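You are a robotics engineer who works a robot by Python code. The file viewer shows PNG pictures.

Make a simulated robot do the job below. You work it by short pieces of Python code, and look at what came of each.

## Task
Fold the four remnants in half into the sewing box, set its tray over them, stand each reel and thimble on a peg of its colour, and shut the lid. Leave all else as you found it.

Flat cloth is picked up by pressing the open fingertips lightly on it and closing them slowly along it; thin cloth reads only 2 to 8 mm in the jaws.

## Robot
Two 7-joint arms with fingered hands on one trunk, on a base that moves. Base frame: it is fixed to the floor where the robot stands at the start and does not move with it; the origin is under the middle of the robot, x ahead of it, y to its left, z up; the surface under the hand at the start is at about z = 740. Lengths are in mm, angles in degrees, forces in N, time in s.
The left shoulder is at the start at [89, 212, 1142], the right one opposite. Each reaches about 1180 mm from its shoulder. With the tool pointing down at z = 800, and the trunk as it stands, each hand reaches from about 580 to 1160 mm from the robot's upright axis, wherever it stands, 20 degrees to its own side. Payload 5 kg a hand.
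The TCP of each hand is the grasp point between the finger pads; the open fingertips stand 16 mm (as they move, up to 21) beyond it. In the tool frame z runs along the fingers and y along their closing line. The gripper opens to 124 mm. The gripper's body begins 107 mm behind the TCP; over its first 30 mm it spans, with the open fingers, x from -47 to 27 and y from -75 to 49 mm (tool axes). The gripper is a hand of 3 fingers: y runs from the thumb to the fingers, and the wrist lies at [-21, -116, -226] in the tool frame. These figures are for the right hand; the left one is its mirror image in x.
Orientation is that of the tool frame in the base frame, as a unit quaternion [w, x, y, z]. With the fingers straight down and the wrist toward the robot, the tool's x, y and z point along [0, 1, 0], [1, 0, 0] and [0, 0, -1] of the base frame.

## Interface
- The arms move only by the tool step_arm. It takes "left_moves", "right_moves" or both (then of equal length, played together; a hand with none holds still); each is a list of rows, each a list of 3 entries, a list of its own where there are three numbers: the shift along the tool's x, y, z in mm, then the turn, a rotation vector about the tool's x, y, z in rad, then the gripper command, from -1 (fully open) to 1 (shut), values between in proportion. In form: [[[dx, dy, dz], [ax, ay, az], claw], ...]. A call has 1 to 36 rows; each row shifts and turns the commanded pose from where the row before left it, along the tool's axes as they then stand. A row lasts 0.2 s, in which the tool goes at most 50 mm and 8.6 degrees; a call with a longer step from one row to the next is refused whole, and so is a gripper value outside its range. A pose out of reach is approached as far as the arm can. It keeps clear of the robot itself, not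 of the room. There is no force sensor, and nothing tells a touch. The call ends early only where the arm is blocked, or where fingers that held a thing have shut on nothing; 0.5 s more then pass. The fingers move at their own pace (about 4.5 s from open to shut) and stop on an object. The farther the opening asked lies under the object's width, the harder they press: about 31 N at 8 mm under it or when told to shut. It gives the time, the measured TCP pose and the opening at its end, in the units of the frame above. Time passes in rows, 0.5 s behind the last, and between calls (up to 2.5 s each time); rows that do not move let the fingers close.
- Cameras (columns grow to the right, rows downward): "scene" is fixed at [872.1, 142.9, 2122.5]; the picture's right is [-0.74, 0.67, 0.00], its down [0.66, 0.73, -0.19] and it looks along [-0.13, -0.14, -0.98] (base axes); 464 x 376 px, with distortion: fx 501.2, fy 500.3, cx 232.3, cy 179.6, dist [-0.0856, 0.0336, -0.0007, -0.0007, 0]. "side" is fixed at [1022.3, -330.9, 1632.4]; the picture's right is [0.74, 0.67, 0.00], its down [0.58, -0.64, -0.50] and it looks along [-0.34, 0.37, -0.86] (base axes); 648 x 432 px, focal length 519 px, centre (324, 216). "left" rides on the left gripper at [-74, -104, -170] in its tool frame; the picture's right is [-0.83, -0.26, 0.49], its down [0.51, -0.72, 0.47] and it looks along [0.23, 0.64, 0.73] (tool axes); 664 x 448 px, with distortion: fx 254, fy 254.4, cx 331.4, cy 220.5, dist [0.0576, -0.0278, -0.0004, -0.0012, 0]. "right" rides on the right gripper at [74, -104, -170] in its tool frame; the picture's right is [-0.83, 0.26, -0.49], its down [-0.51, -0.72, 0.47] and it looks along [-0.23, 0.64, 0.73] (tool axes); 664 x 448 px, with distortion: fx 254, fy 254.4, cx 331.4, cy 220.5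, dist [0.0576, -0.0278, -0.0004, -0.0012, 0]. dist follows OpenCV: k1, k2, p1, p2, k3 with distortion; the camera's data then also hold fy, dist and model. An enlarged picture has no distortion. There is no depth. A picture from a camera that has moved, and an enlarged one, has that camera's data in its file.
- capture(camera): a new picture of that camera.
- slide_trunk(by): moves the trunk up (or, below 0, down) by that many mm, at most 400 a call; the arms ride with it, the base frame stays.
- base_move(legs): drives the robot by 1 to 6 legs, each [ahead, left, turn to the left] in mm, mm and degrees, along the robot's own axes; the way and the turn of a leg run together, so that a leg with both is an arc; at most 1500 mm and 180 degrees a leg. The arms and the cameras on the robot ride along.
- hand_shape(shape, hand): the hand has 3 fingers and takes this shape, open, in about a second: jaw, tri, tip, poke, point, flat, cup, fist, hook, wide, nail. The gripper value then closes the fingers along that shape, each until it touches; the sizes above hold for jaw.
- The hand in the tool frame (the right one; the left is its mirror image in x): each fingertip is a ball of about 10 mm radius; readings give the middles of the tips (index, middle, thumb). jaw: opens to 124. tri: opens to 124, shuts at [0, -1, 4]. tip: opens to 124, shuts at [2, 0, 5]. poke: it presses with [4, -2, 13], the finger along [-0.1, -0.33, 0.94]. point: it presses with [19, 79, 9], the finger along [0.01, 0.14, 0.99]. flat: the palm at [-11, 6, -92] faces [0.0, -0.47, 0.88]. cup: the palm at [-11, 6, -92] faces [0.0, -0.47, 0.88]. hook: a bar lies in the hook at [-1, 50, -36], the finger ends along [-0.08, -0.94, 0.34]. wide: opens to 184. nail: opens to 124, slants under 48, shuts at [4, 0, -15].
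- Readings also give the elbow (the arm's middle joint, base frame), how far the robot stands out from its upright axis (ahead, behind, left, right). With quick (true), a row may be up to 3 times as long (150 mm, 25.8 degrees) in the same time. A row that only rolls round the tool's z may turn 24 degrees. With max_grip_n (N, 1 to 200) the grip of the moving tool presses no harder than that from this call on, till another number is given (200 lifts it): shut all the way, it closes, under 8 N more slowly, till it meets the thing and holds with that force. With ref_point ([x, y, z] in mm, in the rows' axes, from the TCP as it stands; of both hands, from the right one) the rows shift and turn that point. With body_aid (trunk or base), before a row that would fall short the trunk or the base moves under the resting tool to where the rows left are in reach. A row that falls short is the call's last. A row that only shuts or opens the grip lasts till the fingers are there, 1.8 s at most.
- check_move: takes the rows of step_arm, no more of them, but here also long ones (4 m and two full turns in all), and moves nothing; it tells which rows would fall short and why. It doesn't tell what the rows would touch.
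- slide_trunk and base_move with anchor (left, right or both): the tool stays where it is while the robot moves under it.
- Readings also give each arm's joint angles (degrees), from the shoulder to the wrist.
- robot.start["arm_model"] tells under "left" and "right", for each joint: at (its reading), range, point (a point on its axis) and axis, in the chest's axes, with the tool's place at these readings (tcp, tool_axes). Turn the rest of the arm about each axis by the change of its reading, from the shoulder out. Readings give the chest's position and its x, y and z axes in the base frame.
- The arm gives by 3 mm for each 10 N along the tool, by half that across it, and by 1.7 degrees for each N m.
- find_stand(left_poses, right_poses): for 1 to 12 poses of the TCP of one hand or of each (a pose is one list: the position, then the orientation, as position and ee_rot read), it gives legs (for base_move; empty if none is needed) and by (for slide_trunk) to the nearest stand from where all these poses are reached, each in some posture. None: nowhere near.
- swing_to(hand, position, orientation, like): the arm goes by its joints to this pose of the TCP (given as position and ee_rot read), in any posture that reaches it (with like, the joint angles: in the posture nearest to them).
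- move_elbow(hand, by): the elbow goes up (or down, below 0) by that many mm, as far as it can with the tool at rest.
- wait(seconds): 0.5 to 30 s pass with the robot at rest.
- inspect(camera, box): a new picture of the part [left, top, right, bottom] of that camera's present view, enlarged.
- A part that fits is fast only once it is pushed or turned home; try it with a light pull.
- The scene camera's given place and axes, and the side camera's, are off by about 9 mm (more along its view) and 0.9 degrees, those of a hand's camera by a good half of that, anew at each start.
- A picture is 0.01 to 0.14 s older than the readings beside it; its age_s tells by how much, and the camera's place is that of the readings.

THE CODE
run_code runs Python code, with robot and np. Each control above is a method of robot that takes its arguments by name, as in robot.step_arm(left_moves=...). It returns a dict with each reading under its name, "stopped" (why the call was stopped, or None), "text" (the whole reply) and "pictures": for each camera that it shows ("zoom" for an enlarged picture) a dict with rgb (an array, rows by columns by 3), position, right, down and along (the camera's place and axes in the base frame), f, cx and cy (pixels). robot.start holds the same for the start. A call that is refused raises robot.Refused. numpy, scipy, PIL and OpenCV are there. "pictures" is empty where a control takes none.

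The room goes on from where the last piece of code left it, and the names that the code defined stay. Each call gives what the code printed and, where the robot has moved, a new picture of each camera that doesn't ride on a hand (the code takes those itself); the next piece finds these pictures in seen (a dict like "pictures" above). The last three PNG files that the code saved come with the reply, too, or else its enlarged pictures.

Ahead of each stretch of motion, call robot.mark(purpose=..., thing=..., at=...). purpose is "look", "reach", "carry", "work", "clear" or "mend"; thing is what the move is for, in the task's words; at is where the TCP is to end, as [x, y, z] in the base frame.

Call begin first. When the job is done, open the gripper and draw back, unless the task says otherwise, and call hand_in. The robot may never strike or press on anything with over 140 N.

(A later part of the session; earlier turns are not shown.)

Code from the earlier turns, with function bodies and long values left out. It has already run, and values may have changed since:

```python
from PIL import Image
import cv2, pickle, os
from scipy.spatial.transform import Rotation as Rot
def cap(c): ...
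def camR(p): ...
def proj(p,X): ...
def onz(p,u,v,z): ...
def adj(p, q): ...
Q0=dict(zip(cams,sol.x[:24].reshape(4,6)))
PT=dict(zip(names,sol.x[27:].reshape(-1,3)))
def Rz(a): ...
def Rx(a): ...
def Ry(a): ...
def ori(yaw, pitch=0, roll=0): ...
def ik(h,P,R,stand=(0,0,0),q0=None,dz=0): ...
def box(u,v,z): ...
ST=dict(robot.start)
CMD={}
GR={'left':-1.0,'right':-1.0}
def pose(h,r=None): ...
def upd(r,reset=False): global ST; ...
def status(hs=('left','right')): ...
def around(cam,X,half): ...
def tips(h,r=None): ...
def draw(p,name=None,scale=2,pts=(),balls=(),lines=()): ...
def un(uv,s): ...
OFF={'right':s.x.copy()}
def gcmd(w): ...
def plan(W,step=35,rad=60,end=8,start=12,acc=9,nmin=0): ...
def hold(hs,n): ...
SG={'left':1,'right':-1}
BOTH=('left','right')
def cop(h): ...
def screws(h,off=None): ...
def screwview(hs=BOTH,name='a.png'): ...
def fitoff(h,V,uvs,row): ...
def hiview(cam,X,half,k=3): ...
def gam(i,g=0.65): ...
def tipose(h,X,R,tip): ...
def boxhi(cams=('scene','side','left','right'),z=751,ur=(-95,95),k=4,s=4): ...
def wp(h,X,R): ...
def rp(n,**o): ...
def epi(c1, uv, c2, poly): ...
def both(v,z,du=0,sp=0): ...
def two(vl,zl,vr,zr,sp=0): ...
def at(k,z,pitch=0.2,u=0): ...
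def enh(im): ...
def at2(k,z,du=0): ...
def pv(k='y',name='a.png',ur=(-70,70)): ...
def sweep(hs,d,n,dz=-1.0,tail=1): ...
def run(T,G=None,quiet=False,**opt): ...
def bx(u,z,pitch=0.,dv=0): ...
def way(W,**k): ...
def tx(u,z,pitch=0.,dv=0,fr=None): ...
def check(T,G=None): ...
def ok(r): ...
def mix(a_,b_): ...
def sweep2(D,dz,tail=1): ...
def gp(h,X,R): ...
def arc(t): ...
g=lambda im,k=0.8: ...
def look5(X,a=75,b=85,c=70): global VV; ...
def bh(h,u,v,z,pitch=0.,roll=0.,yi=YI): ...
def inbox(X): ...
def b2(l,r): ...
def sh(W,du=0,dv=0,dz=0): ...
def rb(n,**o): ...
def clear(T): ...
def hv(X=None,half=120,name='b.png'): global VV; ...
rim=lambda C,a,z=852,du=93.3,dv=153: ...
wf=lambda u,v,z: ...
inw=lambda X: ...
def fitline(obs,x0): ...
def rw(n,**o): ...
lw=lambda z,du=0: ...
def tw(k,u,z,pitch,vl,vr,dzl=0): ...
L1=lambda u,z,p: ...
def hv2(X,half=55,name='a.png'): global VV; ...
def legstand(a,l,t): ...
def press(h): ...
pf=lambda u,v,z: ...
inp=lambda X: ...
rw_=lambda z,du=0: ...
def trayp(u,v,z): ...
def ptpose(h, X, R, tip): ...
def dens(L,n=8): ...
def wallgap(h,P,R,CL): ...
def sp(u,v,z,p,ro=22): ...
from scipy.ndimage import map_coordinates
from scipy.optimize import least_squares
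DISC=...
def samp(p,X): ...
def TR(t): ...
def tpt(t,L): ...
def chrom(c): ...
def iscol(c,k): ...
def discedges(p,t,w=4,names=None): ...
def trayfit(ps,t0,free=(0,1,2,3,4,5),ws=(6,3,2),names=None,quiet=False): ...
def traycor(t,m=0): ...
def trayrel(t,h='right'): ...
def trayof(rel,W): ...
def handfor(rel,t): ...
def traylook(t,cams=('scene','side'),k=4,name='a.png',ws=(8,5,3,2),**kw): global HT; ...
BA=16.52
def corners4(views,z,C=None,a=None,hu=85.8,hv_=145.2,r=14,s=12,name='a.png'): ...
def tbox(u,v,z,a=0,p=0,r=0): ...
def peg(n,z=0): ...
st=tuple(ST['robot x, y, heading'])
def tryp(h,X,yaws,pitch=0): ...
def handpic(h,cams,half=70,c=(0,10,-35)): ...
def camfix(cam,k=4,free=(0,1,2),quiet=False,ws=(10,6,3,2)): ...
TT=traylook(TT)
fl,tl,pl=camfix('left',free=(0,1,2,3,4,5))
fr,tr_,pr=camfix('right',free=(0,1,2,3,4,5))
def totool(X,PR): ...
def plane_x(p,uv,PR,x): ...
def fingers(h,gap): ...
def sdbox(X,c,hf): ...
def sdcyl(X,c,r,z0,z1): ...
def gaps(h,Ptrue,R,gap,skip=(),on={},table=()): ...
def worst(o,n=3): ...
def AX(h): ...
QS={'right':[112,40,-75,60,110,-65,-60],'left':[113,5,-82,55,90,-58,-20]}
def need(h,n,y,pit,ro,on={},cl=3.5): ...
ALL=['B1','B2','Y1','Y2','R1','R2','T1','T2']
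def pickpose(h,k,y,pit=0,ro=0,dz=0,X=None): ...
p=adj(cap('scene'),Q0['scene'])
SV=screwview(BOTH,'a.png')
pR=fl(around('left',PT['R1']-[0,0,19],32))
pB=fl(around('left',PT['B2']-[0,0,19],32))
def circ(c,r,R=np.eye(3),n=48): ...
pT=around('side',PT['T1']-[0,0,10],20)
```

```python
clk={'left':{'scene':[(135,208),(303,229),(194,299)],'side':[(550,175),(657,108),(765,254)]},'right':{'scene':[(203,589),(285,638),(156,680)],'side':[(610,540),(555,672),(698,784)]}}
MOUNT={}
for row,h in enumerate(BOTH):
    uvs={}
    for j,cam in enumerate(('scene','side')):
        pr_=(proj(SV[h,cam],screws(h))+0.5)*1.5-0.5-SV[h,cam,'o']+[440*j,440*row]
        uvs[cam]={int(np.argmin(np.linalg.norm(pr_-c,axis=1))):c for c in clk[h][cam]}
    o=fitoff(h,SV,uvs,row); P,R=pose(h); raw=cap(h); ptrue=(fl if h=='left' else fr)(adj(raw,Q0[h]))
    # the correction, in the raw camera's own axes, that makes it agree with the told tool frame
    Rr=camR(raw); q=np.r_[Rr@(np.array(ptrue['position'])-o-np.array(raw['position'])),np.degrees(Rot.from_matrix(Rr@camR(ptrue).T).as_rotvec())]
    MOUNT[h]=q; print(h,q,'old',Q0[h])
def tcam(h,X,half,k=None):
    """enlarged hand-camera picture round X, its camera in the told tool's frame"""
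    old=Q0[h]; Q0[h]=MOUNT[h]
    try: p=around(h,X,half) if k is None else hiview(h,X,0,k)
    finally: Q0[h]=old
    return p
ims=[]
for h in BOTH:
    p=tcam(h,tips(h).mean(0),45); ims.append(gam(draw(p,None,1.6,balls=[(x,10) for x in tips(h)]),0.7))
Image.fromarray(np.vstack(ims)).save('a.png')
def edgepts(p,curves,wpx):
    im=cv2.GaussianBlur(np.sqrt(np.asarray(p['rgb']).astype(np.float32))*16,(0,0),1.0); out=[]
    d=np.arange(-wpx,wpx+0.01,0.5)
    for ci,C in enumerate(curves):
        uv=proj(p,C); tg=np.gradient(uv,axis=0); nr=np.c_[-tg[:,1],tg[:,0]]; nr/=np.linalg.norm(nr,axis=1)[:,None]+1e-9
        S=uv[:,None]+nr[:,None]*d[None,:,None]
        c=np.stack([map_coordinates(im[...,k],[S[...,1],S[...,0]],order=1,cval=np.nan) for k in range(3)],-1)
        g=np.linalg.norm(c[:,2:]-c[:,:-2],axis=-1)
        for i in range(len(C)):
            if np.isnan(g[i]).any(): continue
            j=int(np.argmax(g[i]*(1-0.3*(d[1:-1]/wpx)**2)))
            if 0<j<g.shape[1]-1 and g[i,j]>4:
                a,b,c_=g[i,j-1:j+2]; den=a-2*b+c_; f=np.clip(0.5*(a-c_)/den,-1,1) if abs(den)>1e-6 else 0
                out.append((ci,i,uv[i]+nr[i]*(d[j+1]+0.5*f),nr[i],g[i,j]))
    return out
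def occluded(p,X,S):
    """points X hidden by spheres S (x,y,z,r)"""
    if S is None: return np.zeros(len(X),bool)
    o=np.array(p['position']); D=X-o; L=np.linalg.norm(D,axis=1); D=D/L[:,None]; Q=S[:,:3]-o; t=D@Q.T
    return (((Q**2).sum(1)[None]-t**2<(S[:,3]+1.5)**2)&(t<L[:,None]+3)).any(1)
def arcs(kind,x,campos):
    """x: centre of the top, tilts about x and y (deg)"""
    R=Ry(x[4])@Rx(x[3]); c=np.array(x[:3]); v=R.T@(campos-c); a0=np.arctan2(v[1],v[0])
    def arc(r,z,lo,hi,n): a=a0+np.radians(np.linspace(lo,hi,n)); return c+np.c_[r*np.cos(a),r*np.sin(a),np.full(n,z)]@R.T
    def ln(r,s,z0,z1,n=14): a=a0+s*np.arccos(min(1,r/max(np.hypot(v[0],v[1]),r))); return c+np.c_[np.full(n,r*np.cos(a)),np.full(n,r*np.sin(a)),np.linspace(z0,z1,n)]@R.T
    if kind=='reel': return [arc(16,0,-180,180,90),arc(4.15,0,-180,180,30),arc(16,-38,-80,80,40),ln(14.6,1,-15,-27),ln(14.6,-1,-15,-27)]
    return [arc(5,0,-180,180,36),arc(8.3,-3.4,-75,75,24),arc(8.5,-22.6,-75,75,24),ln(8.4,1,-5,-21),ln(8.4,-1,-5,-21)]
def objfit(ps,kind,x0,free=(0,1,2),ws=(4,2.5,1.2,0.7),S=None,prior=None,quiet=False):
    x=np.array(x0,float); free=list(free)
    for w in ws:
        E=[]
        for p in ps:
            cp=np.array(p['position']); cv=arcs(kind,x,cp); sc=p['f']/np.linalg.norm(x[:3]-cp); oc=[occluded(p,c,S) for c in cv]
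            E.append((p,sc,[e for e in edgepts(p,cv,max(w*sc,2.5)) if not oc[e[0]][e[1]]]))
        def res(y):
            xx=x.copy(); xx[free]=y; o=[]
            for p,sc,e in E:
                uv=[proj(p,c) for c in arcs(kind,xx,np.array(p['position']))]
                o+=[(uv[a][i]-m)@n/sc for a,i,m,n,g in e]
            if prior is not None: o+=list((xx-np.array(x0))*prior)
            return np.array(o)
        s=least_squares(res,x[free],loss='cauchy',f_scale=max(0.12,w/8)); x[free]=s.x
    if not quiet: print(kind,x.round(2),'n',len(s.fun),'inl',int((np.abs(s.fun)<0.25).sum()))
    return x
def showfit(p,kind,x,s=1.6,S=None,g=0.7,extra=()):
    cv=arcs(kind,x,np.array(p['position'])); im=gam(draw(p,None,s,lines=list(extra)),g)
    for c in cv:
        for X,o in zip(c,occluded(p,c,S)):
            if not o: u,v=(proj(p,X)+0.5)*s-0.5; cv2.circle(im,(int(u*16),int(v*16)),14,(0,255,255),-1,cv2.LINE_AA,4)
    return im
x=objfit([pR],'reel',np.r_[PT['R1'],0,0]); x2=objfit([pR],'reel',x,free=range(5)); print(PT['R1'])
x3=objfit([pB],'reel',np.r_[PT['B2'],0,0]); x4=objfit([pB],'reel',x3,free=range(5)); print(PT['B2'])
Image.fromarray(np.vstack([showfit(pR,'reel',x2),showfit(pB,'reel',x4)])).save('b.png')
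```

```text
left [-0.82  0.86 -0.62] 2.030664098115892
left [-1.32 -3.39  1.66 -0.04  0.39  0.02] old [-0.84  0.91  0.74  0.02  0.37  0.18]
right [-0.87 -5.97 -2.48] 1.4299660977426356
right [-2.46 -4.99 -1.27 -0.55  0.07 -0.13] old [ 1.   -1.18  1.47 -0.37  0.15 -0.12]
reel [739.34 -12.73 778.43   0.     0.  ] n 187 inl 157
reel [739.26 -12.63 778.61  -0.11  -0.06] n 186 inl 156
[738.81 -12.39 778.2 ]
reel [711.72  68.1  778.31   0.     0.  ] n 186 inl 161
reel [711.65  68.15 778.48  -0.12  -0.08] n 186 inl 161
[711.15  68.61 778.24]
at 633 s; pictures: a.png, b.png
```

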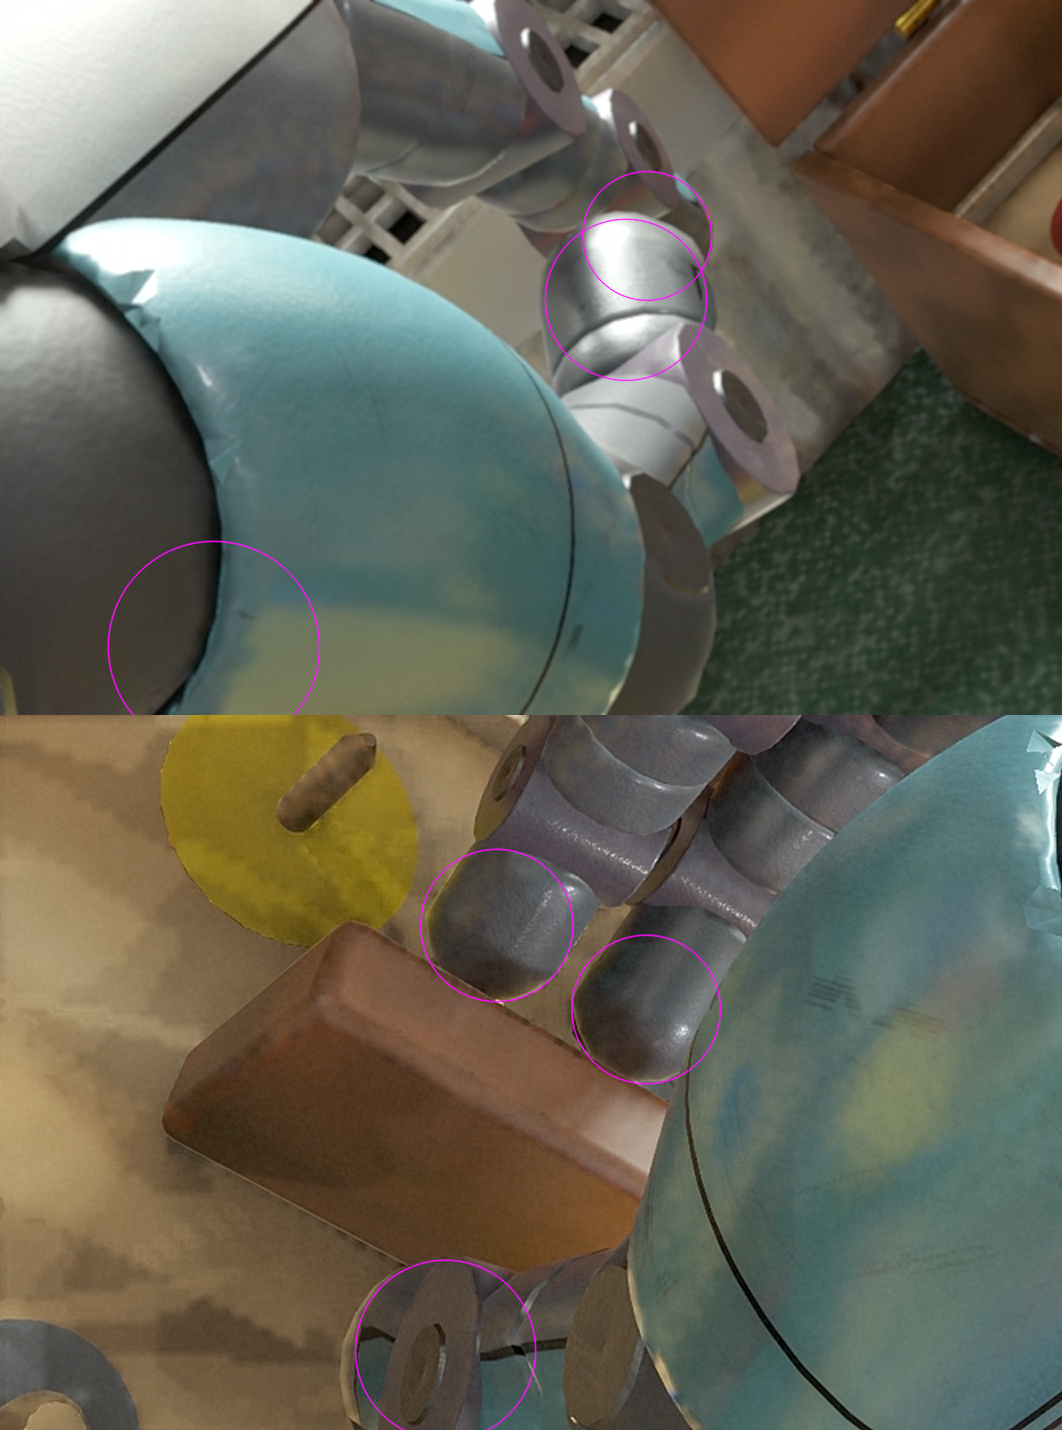

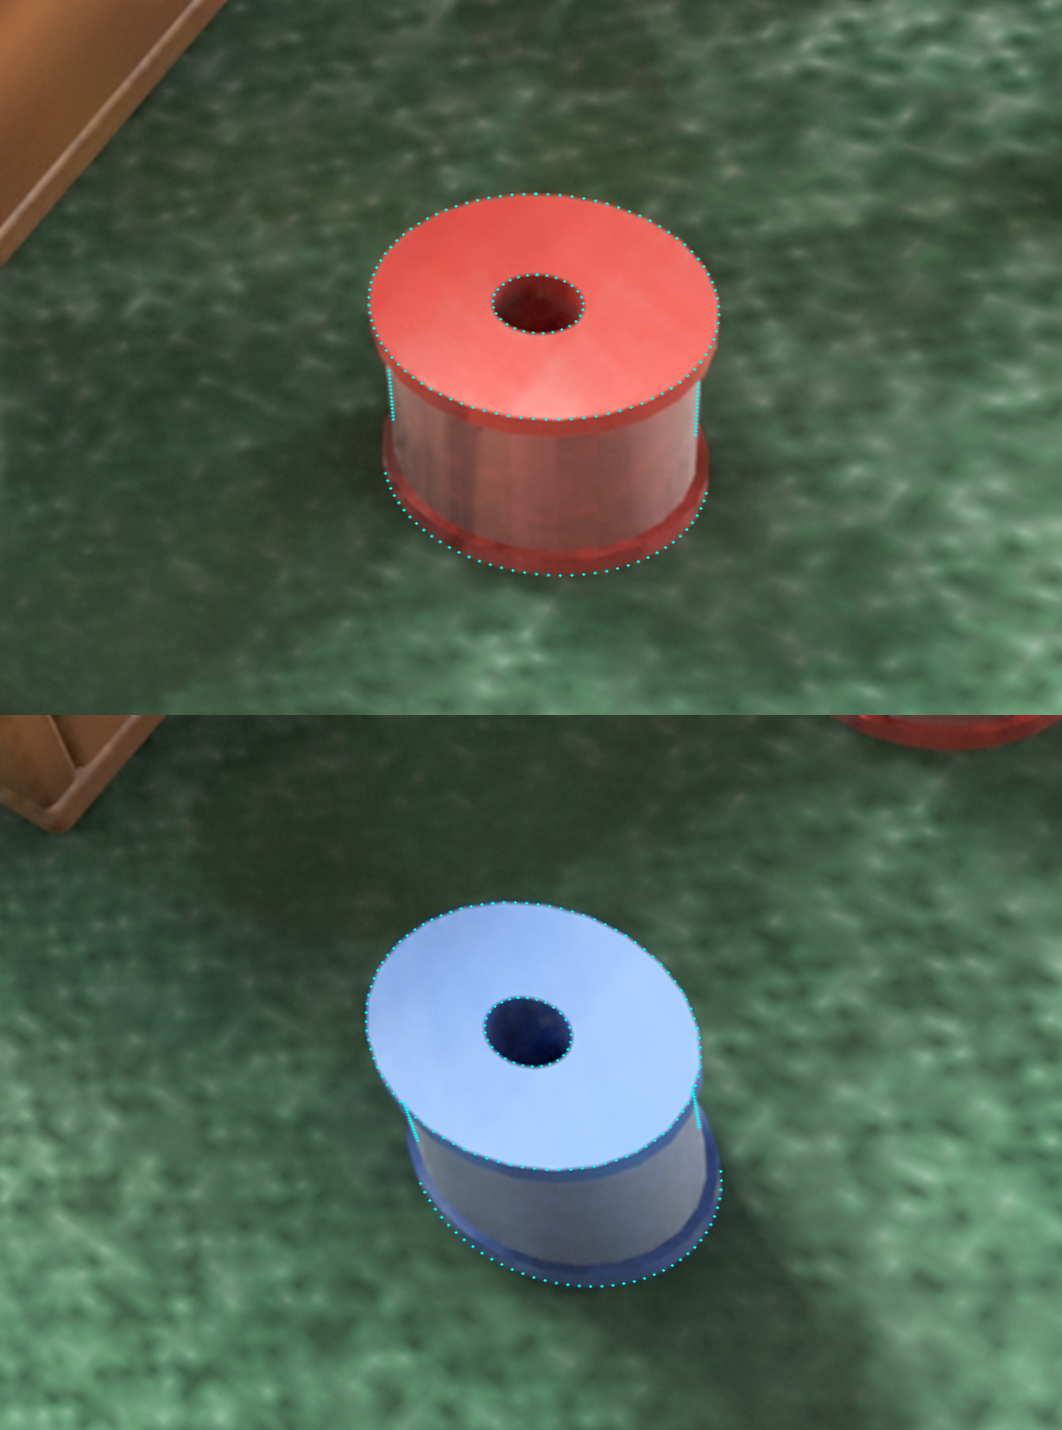

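```python
_f0=fingers
def fingers(h,gap):
    f=(gap-8)/28.; I=lambda a,b:np.array(a,float)*(1-f)+np.array(b,float)*f
    ch=[[(I((7,12,5),(8.5,27.5,5)),10),(I((7,24.5,-9),(8,38,-9)),10),(I((10,34,-40),(11,44,-41)),11.5),(np.array([14,36,-88.]),13)],
        [(I((-16,12,4.5),(-16,27.7,5)),10),(I((-16.5,30.5,-7.4),(-16.5,44.7,-5)),10),(I((-17,49,-38),(-17,59.5,-39.5)),11.5),(np.array([-20,42,-88.]),13)],
        [(I((0,-15.5,3.3),(0,-28.4,2.5)),10),(I((0,-26,-21),(0,-40,-20)),12.5),(I((0,-42,-59),(0,-48,-59)),16),(np.array([0,-45,-100.]),24)]]
    S=[]; a=np.radians(np.arange(0,360,20))
    for c in ch:
        for (p,r),(q,s) in zip(c[:-1],c[1:]):
            for t in np.linspace(0,1,7): S.append(np.r_[p+(q-p)*t,min(r,s) if t<1 else r+(s-r)*0.5])
        for p,r in c[1:3]:
            for sx in(-11.3,0,11.3):
                for an in a: S.append(np.r_[p+[sx,r*np.cos(an),r*np.sin(an)],0])
    for x,y,z,r in[(-22,36,-108,16),(14,32,-108,16),(-24,-20,-135,20),(8,-20,-135,22),(-20,-70,-175,36),(-21,-116,-226,52),(74,-104,-170,24),(40,-112,-190,12)]: S.append([x,y,z,r])
    S=np.array(S)
    if h=='left': S[:,0]*=-1
    return S
def told(h,PR,off=None): return (PR[0]-(OFF[h] if off is None else off),PR[1])
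TABLE=list(ALL); ON={}
def pathgaps(T,gap,skip=(),tskip=()):
    for h in T:
        w=[worst({k:v for k,v in gaps(h,P+OFF[h],R,gap[h] if isinstance(gap,dict) else gap,skip=skip,on=ON,table=[a for a in TABLE if a not in tskip]).items()},1)[0] for P,R in T[h]]
        print(h,' '.join(f'{k}:{v:.0f}' for k,v in w))
fw=Rz(st[2])@[55,0,0]
Hr=told('right',pickpose('right','R2',55,-10,0,dz=45)); Hl=told('left',pickpose('left','T1',-85,0,0,dz=55))
Wr=[(CMD['right'][0]+[0,0,70],CMD['right'][1]),wp('right',box(-190,-60,905),ori(BA+45,-8)),(Hr[0]-fw,Hr[1])]
Wl=[wp('left',box(-190,250,930),ori(BA-45,6)),wp('left',box(-330,195,875),ori(BA-75,2)),(Hl[0]-fw,Hl[1])]
T=plan({'left':Wl,'right':Wr},step=36,rad=[35,55],end=6,start=8)
pathgaps(T,{'left':80,'right':44}); r=check(T)
if ok(r):
    robot.mark(purpose='reach',thing='red reel and thimble',at=list(Hr[0]))
    r=robot.hand_shape(shape='jaw',hand='left'); upd(r); GR['left']=-1.0
    run(T,{'left':gcmd(33),'right':[gcmd(36)]*4+[gcmd(43)]})
    r=robot.base_move(legs=[[55,0,0]]); upd(r,reset=True); status()
    print(CMD['right'][0]-Hr[0],CMD['left'][0]-Hl[0])
```

```text
left left:120 left:114 left:106 left:102 left:100 left:99 left:102 left:111 Y1:109 Y1:100 Y1:92 Y1:82 Y1:74 B1:60 B1:47 B1:39 B1:35
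right handle:15 handle:15 handle:20 lid:32 lid:42 handle:43 front:40 front:43 front:34 front:34 front:42 front:44 front:53 R2:53 R2:37 Y2:28 Y2:24
17 rows: every row is in reach

t 637.3 stopped None base [-62.1, 37.5, 11.5] chest [7.6, 51.6, 1152.9]
  left [504.9  34.1 816.5] meas-cmd [0.64 0.77 0.6 ] rot [-0.16  0.2  -0.2 ] gap 33.5 tips [[-8.0, 25.7, 5.2], [15.8, 27.1, 4.1], [-0.6, -28.6, 3.6]] q [110.0, 33.0, -89.0, 120.0, 73.0, -53.0, 8.0]
  right [ 707.4 -146.5  820.9] meas-cmd [0.93 0.33 1.19] rot [-0.04 -0.24 -0.22] gap 42.1 tips [[8.5, 31.0, 4.7], [-16.3, 31.5, 5.6], [0.3, -32.7, 2.9]] q [107.0, 65.0, -78.0, 100.0, 95.0, -64.0, -28.0]
t 638.9 stopped None base [-7.2, 46.8, 11.5] chest [61.4, 62.4, 1152.9]
  left [559.1  44.9 817.1] meas-cmd [0. 0. 0.] rot [0. 0. 0.] gap 33.5 tips [[-8.0, 25.7, 5.2], [15.8, 27.1, 4.1], [-0.6, -28.6, 3.6]] q [110.0, 33.0, -89.0, 120.0, 73.0, -53.0, 8.0]
  right [ 761.5 -135.8  821.4] meas-cmd [0. 0. 0.] rot [0. 0. 0.] gap 42.1 tips [[8.5, 31.0, 4.7], [-16.3, 31.5, 5.6], [0.3, -32.7, 2.9]] q [106.0, 65.0, -78.0, 100.0, 95.0, -64.0, -28.0]
[1.14 0.07 1.69] [0.94 0.6  1.2 ]
at 639 s; pictures: scene, side
```

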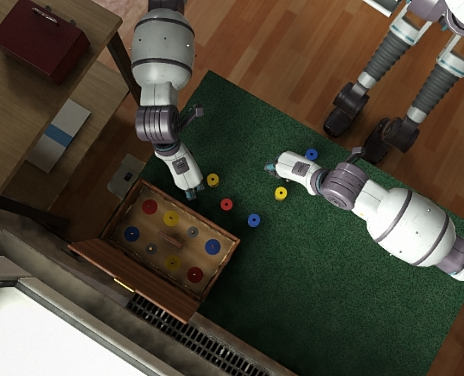

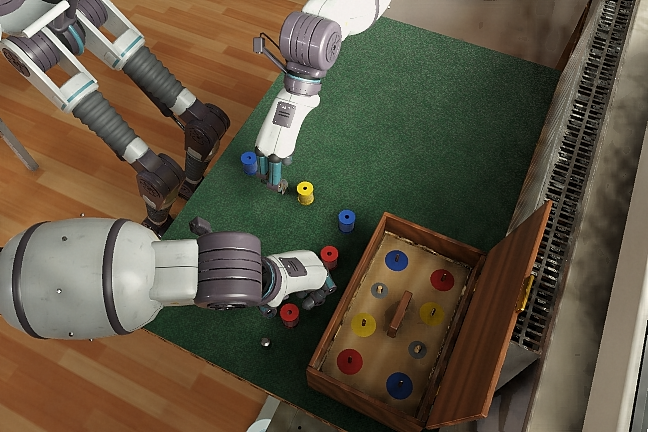

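```python
st=tuple(ST['robot x, y, heading'])
def handS(h):
    P,R=pose(h); g=float(np.mean(np.array(ST[h+'_fingertips'])[:2,1])-ST[h+'_fingertips'][2][1])-20
    S=fingers(h,g); S=S[(S[:,3]>0)&(S[:,2]>-150)]; S[:,3]+=1.0
    return np.c_[P+S[:,:3]@R.T,S[:,3]]
OBJ={}
def locate(h,k,x0=None,free=(0,1,2),ws=(5,3,1.5,0.8),prior=None):
    kind='thimble' if k[0]=='T' else 'reel'
    x0=np.r_[PT[k]-OFF[h],0,0] if x0 is None else np.array(x0,float)
    p=tcam(h,x0[:3]-[0,0,12 if k[0]=='T' else 19],24 if k[0]=='T' else 34); S=handS(h)
    x=objfit([p],kind,x0,free=free,ws=ws,S=S,prior=prior); OBJ[h]=x
    P,R=pose(h); print(h,k,'true-told',(PT[k]-x[:3]).round(1),'in tool',(R.T@(x[:3]-P)).round(1))
    return x,showfit(p,kind,x,S=S)
xr,i1=locate('right','R2'); 
xy,i3=locate('left','Y1')
xl,i2=locate('left','T1',x0=np.r_[PT['T1']-(PT['Y1']-xy[:3]),0,0],ws=(2.5,1.5,0.8),prior=np.array([0,0,1,0,0]))
Image.fromarray(np.vstack([i1,i2])).save('a.png'); Image.fromarray(i3).save('b.png')
TT=traylook(TT); TT[4:]=0
```

```text
reel [ 764.89 -136.28  779.24    0.      0.  ] n 169 inl 151
right R2 true-told [-1.2 -5.9 -1. ] in tool [-3.1  7.8 41.5]
reel [607.47  60.13 780.62   0.     0.  ] n 0 inl 0
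left Y1 true-told [-0.8  2.  -2.4] in tool [50.7  3.3 36.4]
thimble [562.31  46.62 765.41   0.     0.  ] n 38 inl 19
left T1 true-told [-1.1  0.1 -2.4] in tool [ 3.7 -0.5 51.7]
tray [912.01 -32.92 797.86  16.33   0.08   0.03] dr -0.07 rms 0.14 [('scene', {'Rn': 60, 'Yn': 60, 'Gn': 60, 'Bn': 60, 'Bf': 60, 'Gf': 60, 'Yf': 60, 'Rf': 60}), ('side', {'Rn': 60, 'Yn': 60, 'Gn': 60, 'Bn': 60, 'Bf': 53, 'Gf': 60, 'Yf': 58, 'Rf': 60})]
at 639 s; pictures: a.png, b.png
```

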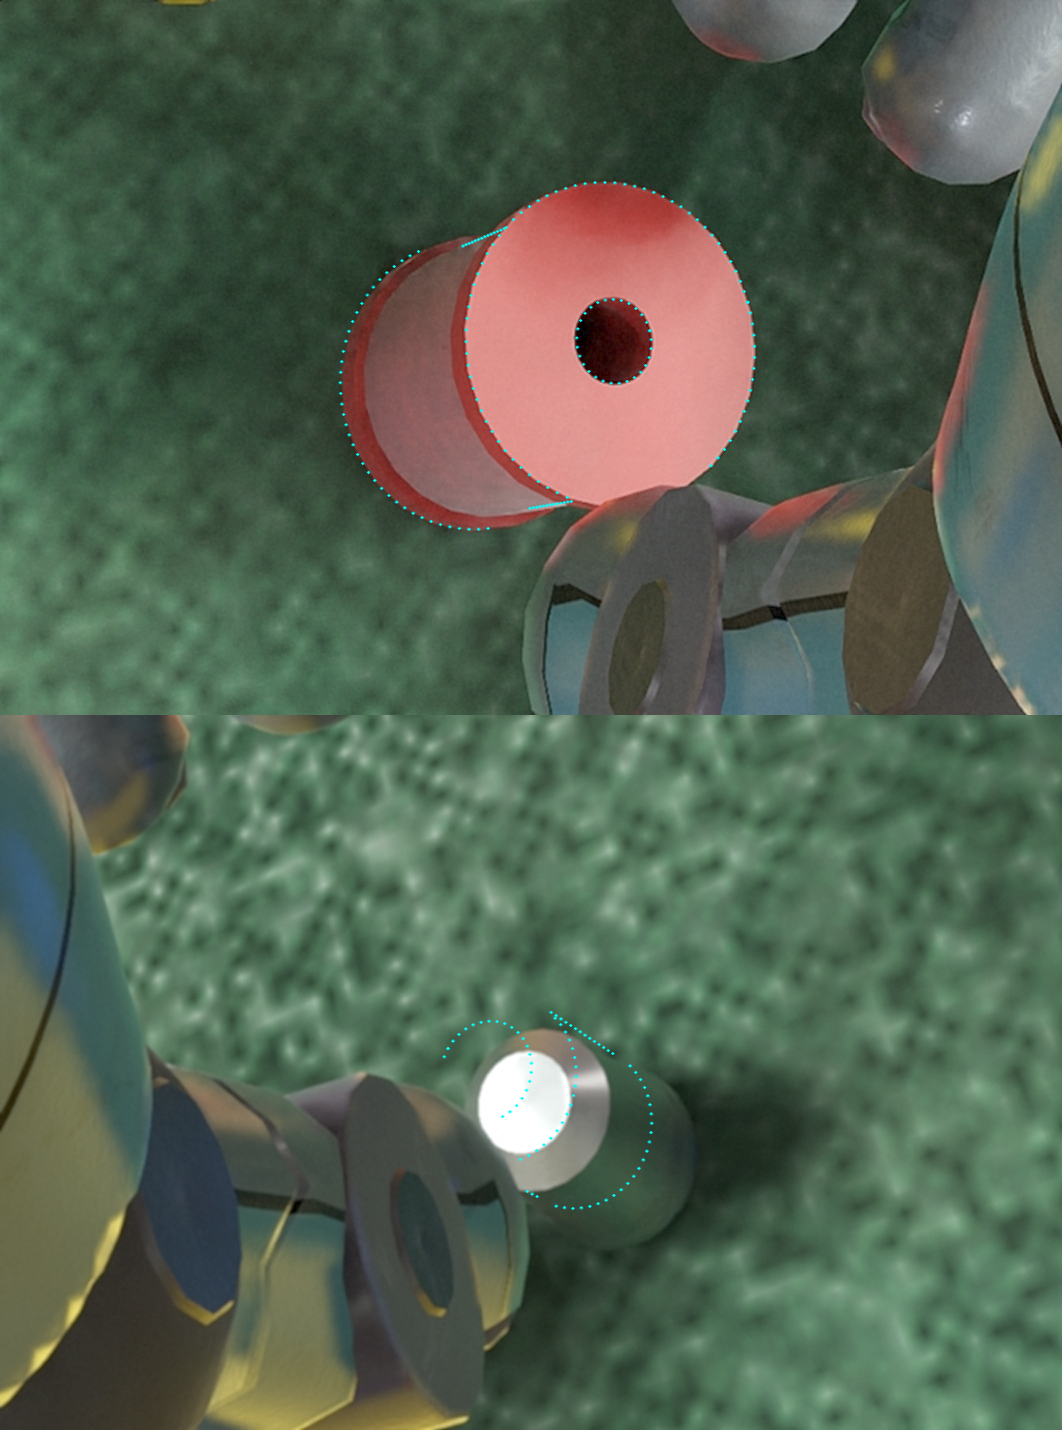

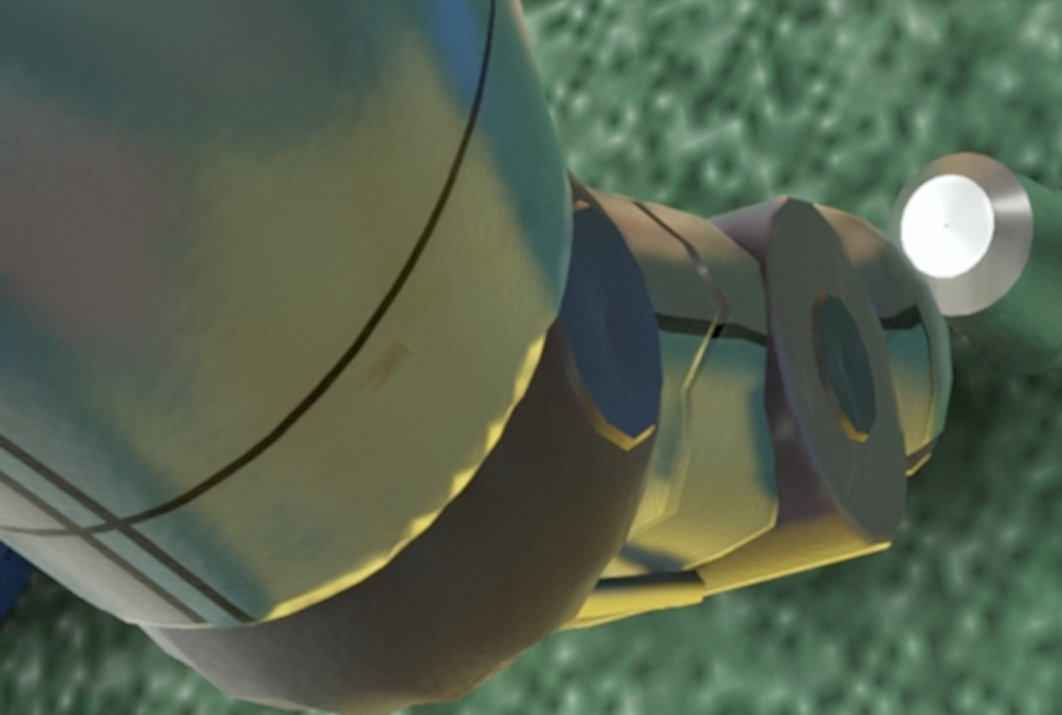

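```python
xb,i3=locate('left','B1',ws=(7,4,2,0.8))
p=tcam('left',np.r_[PT['T1']-OFF['left']]-[0,0,12],24)
zt=PT['T1'][2]-(PT['B1']-xb[:3])[2]
X0=onz(p,*un((525,388),1.6),zt); print(X0,PT['T1']-X0)
xl,i2=locate('left','T1',x0=np.r_[X0,0,0],ws=(1,0.6),free=(0,1))
Image.fromarray(np.vstack([i3,i2])).save('a.png')
```

```text
reel [468.02  40.62 777.43   0.     0.  ] n 171 inl 147
left B1 true-told [ 1.5 -1.9  0.8] in tool [-86.3 -29.2  39.8]
[559.42  49.24 762.2 ] [ 1.74 -2.52  0.8 ]
thimble [559.72  49.02 762.2    0.     0.  ] n 57 inl 34
left T1 true-told [ 1.5 -2.3  0.8] in tool [ 2.2 -3.7 54.9]
at 639 s; pictures: a.png
```

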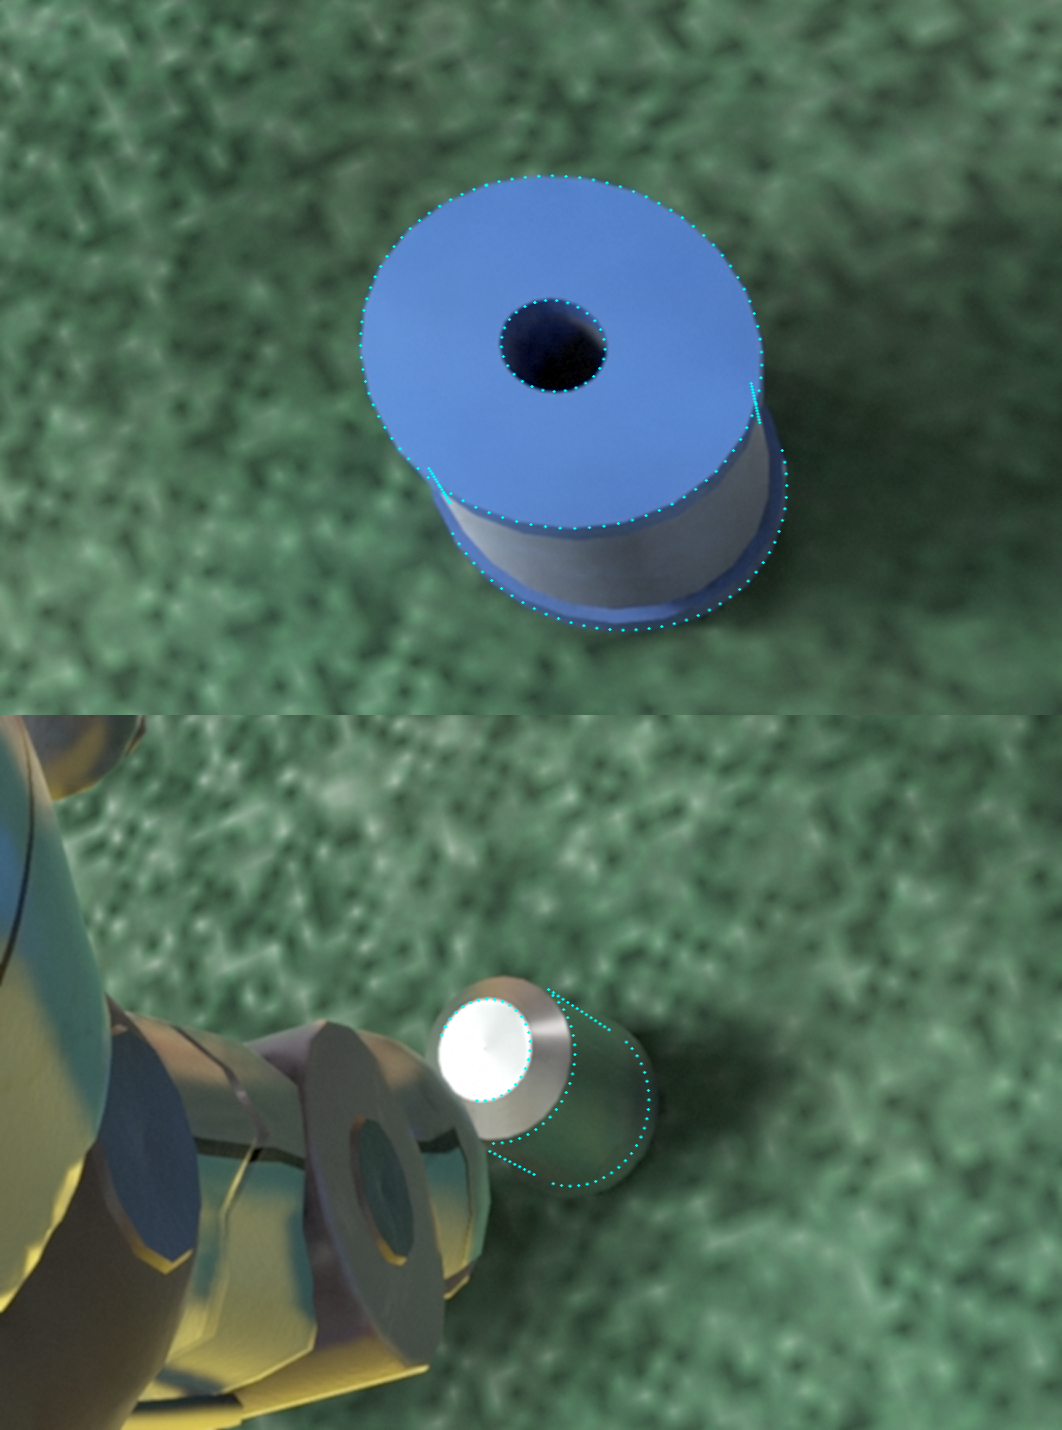

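```python
def arcs(kind,x,campos):
    R=Ry(x[4])@Rx(x[3]); c=np.array(x[:3]); v=R.T@(campos-c); a0=np.arctan2(v[1],v[0])
    def arc(r,z,lo,hi,n): a=a0+np.radians(np.linspace(lo,hi,n)); return c+np.c_[r*np.cos(a),r*np.sin(a),np.full(n,z)]@R.T
    def ln(r,s,z0,z1,n=14,r1=None):
        a=a0+s*np.arccos(min(1,r/max(np.hypot(v[0],v[1]),r))); rr=np.linspace(r,r if r1 is None else r1,n); return c+np.c_[rr*np.cos(a),rr*np.sin(a),np.linspace(z0,z1,n)]@R.T
    if kind=='reel': return [arc(16,0,-180,180,90),arc(4.2,0,-180,180,30),arc(16,-37.8,-80,80,40),ln(14.6,1,-17,-27),ln(14.6,-1,-17,-27)]
    return [arc(5,0,-180,180,36),arc(7.95,-3.4,-150,150,50),arc(9.3,-22.6,-80,80,26),ln(8.1,1,-6,-20,r1=9.1),ln(8.1,-1,-6,-20,r1=9.1)]
def aimgrip(h,x,depth,R=None):
    """command that puts the grip point 'depth' under the top x (told frame), allowing for the present servo error"""
    R=CMD[h][1] if R is None else R
    return (np.array(x[:3])-[0,0,depth]-R@AX(h)-(pose(h)[0]-CMD[h][0]),R)
Wr=aimgrip('right',xr,9.7); Wl=aimgrip('left',xl,7.7); print(Wr[0],Wl[0])
T=plan({'right':[(Wr[0]+[0,0,28],Wr[1]),Wr],'left':[(Wl[0]+[0,0,30],Wl[1]),Wl]},step=16,rad=10,end=3,start=5,acc=5)
r=check(T)
if ok(r):
    run(T)
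    xr,i1=locate('right','R2',x0=xr,ws=(3,1.5,0.8))
    xl,i2=locate('left','T1',x0=xl,ws=(2,1,0.6),free=(0,1))
    for h,x,d in(('right',xr,9.7),('left',xl,7.7)): P,R=pose(h); print(h,'grip point error in tool',(R.T@(x[:3]-[0,0,d]-P)-AX(h)).round(1))
    Image.fromarray(np.vstack([i1,i2])).save('a.png')
```

```text
[ 761.29 -135.29  774.12] [555.91  48.62 759.01]
7 rows: every row is in reach

t 640.7 stopped None base [-6.9, 46.8, 11.5] chest [63.0, 62.6, 1153.0]
  right [ 762.3 -135.5  773.4] meas-cmd [ 1.01 -0.21 -0.72] rot [-0.09  0.13 -0.01] gap 42.1 tips [[8.5, 31.0, 4.7], [-16.3, 31.5, 5.6], [0.3, -32.7, 2.9]] q [103.0, 64.0, -78.0, 99.0, 93.0, -60.0, -30.0]
  left [557.   48.  758.5] meas-cmd [ 1.09 -0.62 -0.51] rot [-0.02  0.11 -0.11] gap 33.5 tips [[-8.0, 25.7, 5.2], [15.8, 27.1, 4.1], [-0.6, -28.6, 3.6]] q [106.0, 33.0, -92.0, 118.0, 68.0, -50.0, 7.0]
reel [ 764.66 -135.93  779.33    0.      0.  ] n 165 inl 142
right R2 true-told [-0.9 -6.2 -1.1] in tool [-2.4 -0.7 -5.9]
thimble [559.94  48.38 762.2    0.     0.  ] n 124 inl 102
left T1 true-told [ 1.2 -1.7  0.8] in tool [ 2.9  0.7 -3.7]
right grip point error in tool [ 1.3 -0.  -0.8]
left grip point error in tool [-0.8 -0.3 -0.5]
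at 641 s; pictures: scene, side, a.png
```

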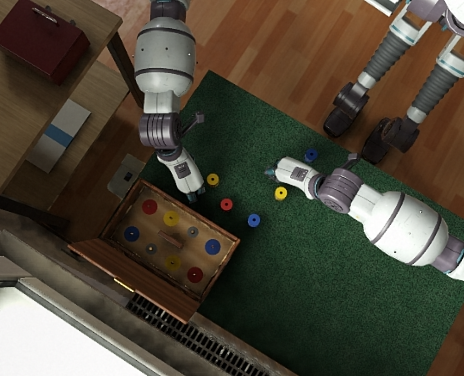

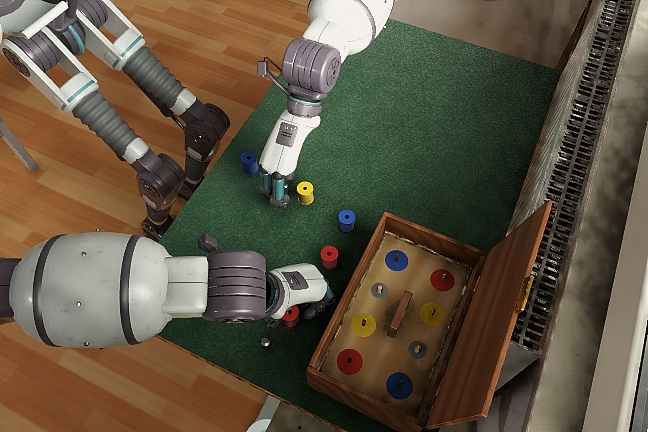

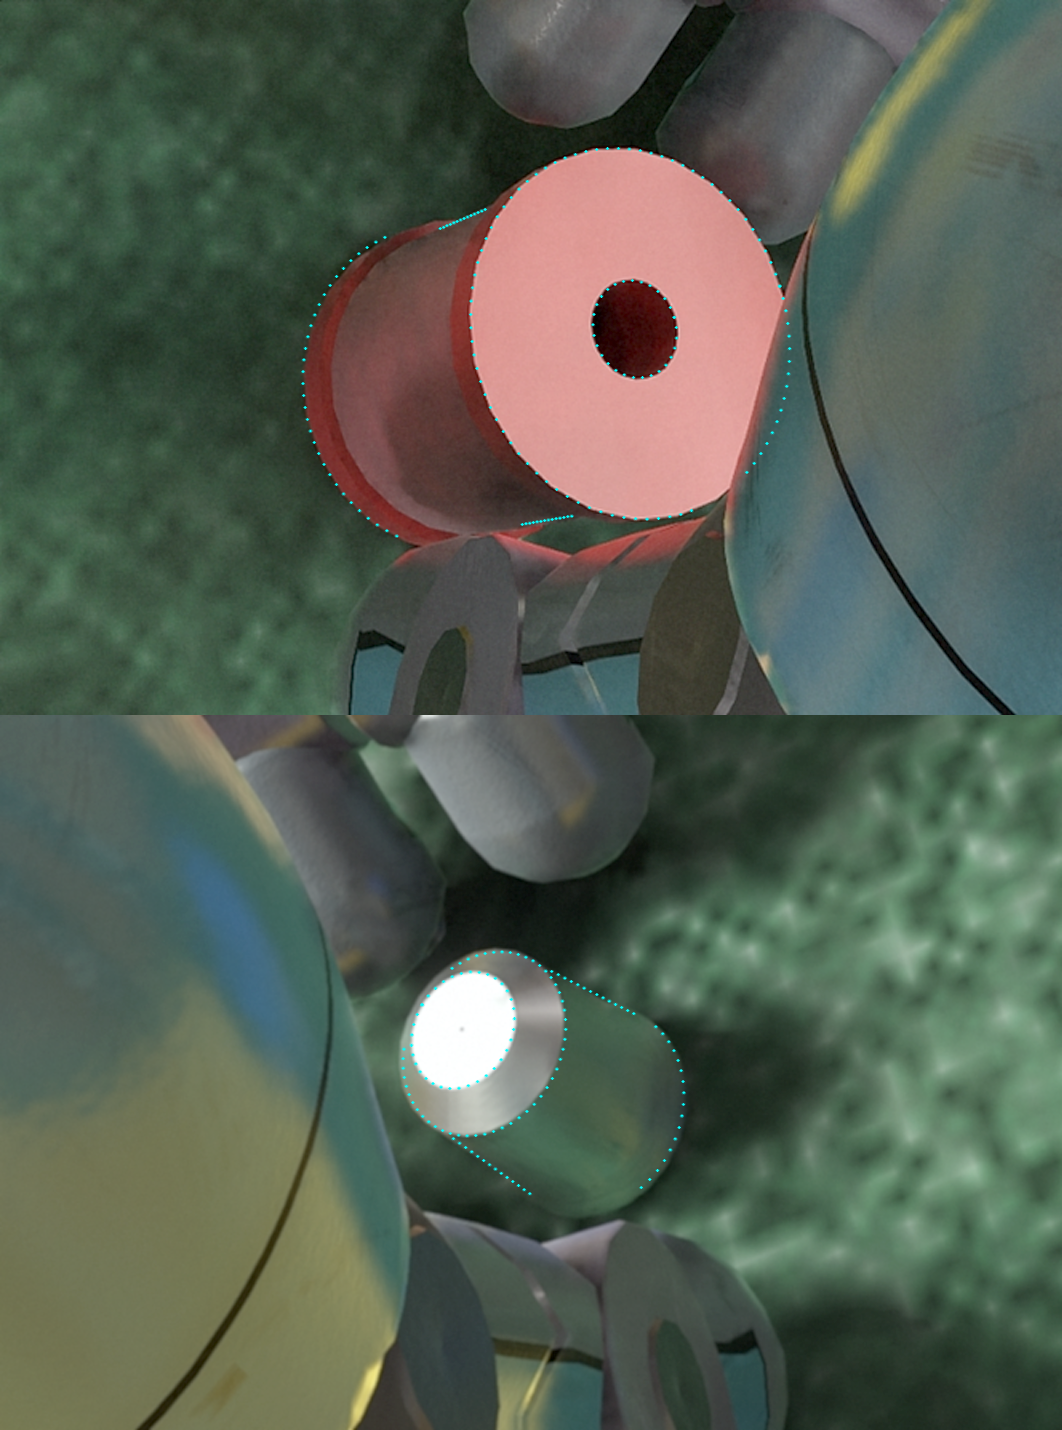

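```python
run(hold(BOTH,2),1.0,max_grip_n=10)
xr,i1=locate('right','R2',x0=xr,ws=(3,1.5,0.8),free=range(5))
xl,i2=locate('left','T1',x0=xl,ws=(2,1,0.6),free=range(5),prior=np.array([0,0,1,0.02,0.02]))
Image.fromarray(np.vstack([i1,i2])).save('a.png')
```

```text
t 642.6 stopped None base [-6.9, 46.8, 11.5] chest [62.8, 62.7, 1153.0]
  left [557.1  48.3 758.3] meas-cmd [ 1.19 -0.32 -0.71] rot [-0.02  0.11 -0.  ] gap 8.6 tips [[-9.6, 12.5, 3.9], [16.3, 13.8, 5.3], [0.3, -12.4, 2.3]] q [106.0, 33.0, -92.0, 118.0, 68.0, -50.0, 7.0]
  right [ 762.1 -135.4  773.7] meas-cmd [ 0.81 -0.11 -0.42] rot [ 0.02  0.11 -0.01] gap 21.8 tips [[7.8, 18.9, 4.7], [-15.5, 19.9, 4.5], [0.1, -23.2, 4.0]] q [103.0, 64.0, -78.0, 99.0, 93.0, -60.0, -30.0]
reel [ 765.9  -136.01  780.57   -2.95    2.  ] n 116 inl 106
right R2 true-told [-2.2 -6.1 -2.4] in tool [-3.8 -0.5 -6.9]
thimble [562.87  46.78 762.21   3.2    4.34] n 42 inl 37
left T1 true-told [-1.7 -0.1  0.8] in tool [ 4.8  3.5 -3.9]
at 643 s; pictures: scene, side, a.png
```

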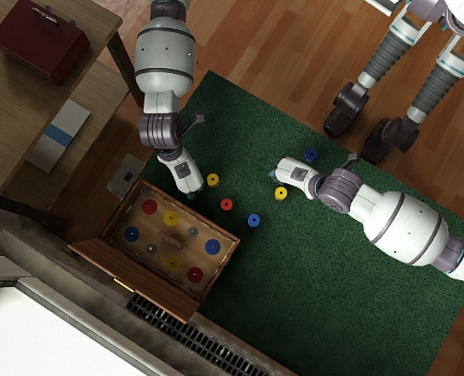

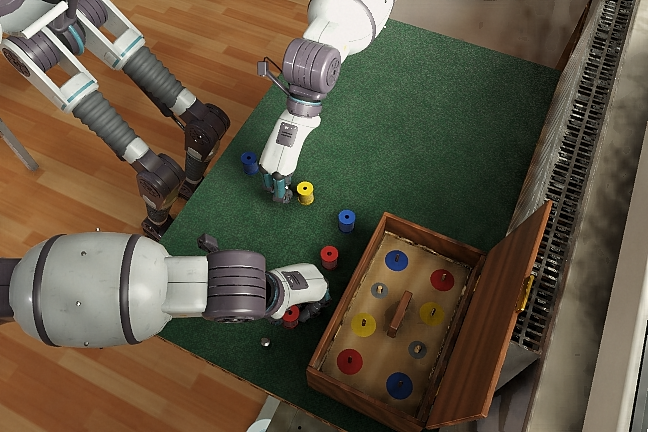

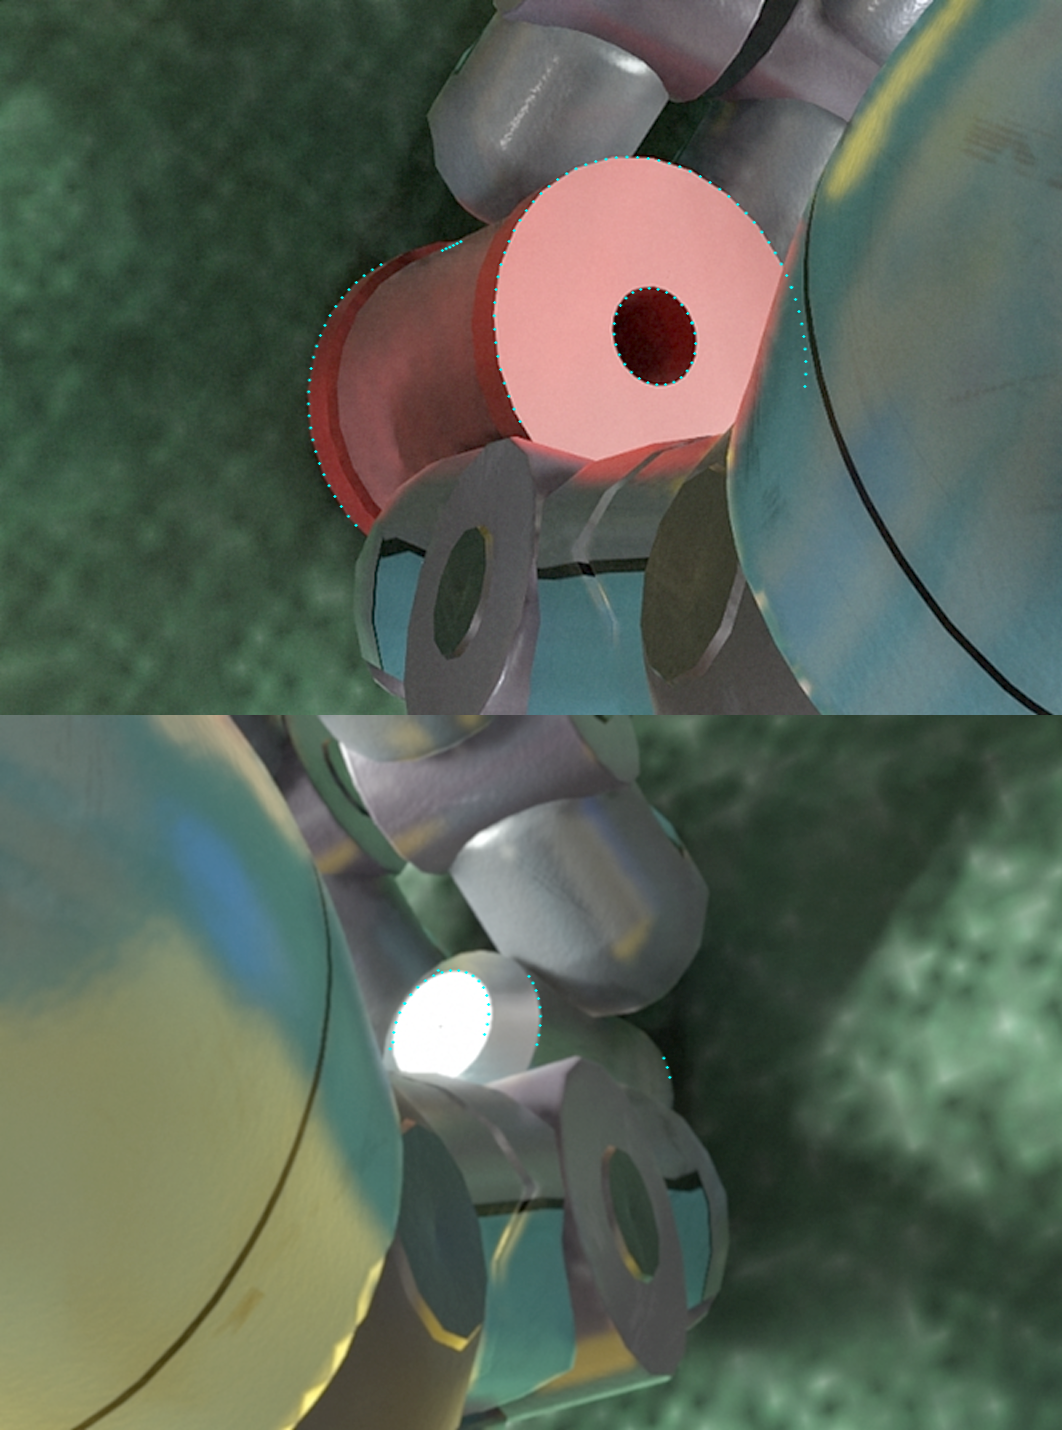

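```python
HELD={}
def sethold(h,k,x):
    P,R=pose(h); Ro=Ry(x[4])@Rx(x[3]); HELD[h]=dict(k=k,top=R.T@(x[:3]-P),ax=R.T@Ro[:,2],H=22.6 if k[0]=='T' else 37.8)
def heldx(h,PR=None):
    P,R=pose(h) if PR is None else PR; a=R@HELD[h]['ax']; return np.r_[P+R@HELD[h]['top'],-np.degrees(np.arcsin(a[1])),np.degrees(np.arctan2(a[0],a[2]))]
def bot(h): return HELD[h]['top']-HELD[h]['ax']*HELD[h]['H']
def upright(h,R,f=1.0):
    a=R@HELD[h]['ax']; w=np.cross(a,[0,0,1]); return Rot.from_rotvec(w*f).as_matrix()@R
def putpose(h,X,R): return (np.array(X,float)-R@bot(h),R)
LOFF={h:OFF[h].copy() for h in BOTH}
sethold('right','R2',xr); sethold('left','T1',xl); TABLE.remove('R2'); TABLE.remove('T1')
Rr=upright('right',ori(BA+56,-10,0),0.4); Rl=upright('left',ori(BA-85,0,0),0.8)
for d in(0,3,6):
    P,_=putpose('right',peg('Rn',d),Rr); print(d,worst(gaps('right',P,Rr,36,skip=['Rn'])))
    P,_=putpose('left',peg('Gn',d),Rl); print(d,worst(gaps('left',P,Rl,22,skip=['Gn'])))
Pr,R0=CMD['right']; Pl,L0=CMD['left']
Wr=[(Pr+[0,0,135],R0),told('right',putpose('right',peg('Rn',76),Rr)),told('right',putpose('right',peg('Rn',28),Rr))]
Wl=[(Pl+[0,0,85],L0),told('left',putpose('left',box(-215,165,868),Rl)),told('left',putpose('left',box(-180,150,878),Rl))]
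T=plan({'left':Wl,'right':Wr},step=32,rad=[45,30],end=4,start=5,acc=7)
pathgaps(T,{'left':10,'right':23}); print([inbox(P+OFF['right']+R@bot('right')).round().tolist() for P,R in T['right']]); r=check(T)
```

```text
0 [('right', 2.1), ('front', 3.5), ('handle', 9.0)]
0 [('floor', 4.0), ('front', 12.7), ('handle', 14.6)]
3 [('right', 3.4), ('front', 4.5), ('handle', 11.5)]
3 [('floor', 7.0), ('front', 12.9), ('handle', 14.6)]
6 [('right', 4.0), ('front', 4.8), ('handle', 13.9)]
6 [('floor', 10.0), ('front', 13.4), ('handle', 14.6)]
left table:5 Y1:11 Y1:11 Y1:16 Y1:30 Y1:48 Y1:64 Y1:74 Y1:84 Y1:95 front:90 left:82 left:77 left:74
right front:17 front:17 front:17 front:20 front:34 front:42 front:39 front:36 front:38 front:41 front:32 front:24 front:19 front:18
[[-174.0, -63.0, 748.0], [-174.0, -63.0, 760.0], [-174.0, -63.0, 780.0], [-174.0, -63.0, 807.0], [-173.0, -63.0, 839.0], [-161.0, -67.0, 867.0], [-132.0, -75.0, 876.0], [-101.0, -83.0, 875.0], [-74.0, -91.0, 875.0], [-53.0, -97.0, 868.0], [-44.0, -99.0, 854.0], [-43.0, -99.0, 840.0], [-43.0, -99.0, 830.0], [-43.0, -99.0, 826.0]]
14 rows: every row is in reach
at 643 s; pictures: scene, side
```

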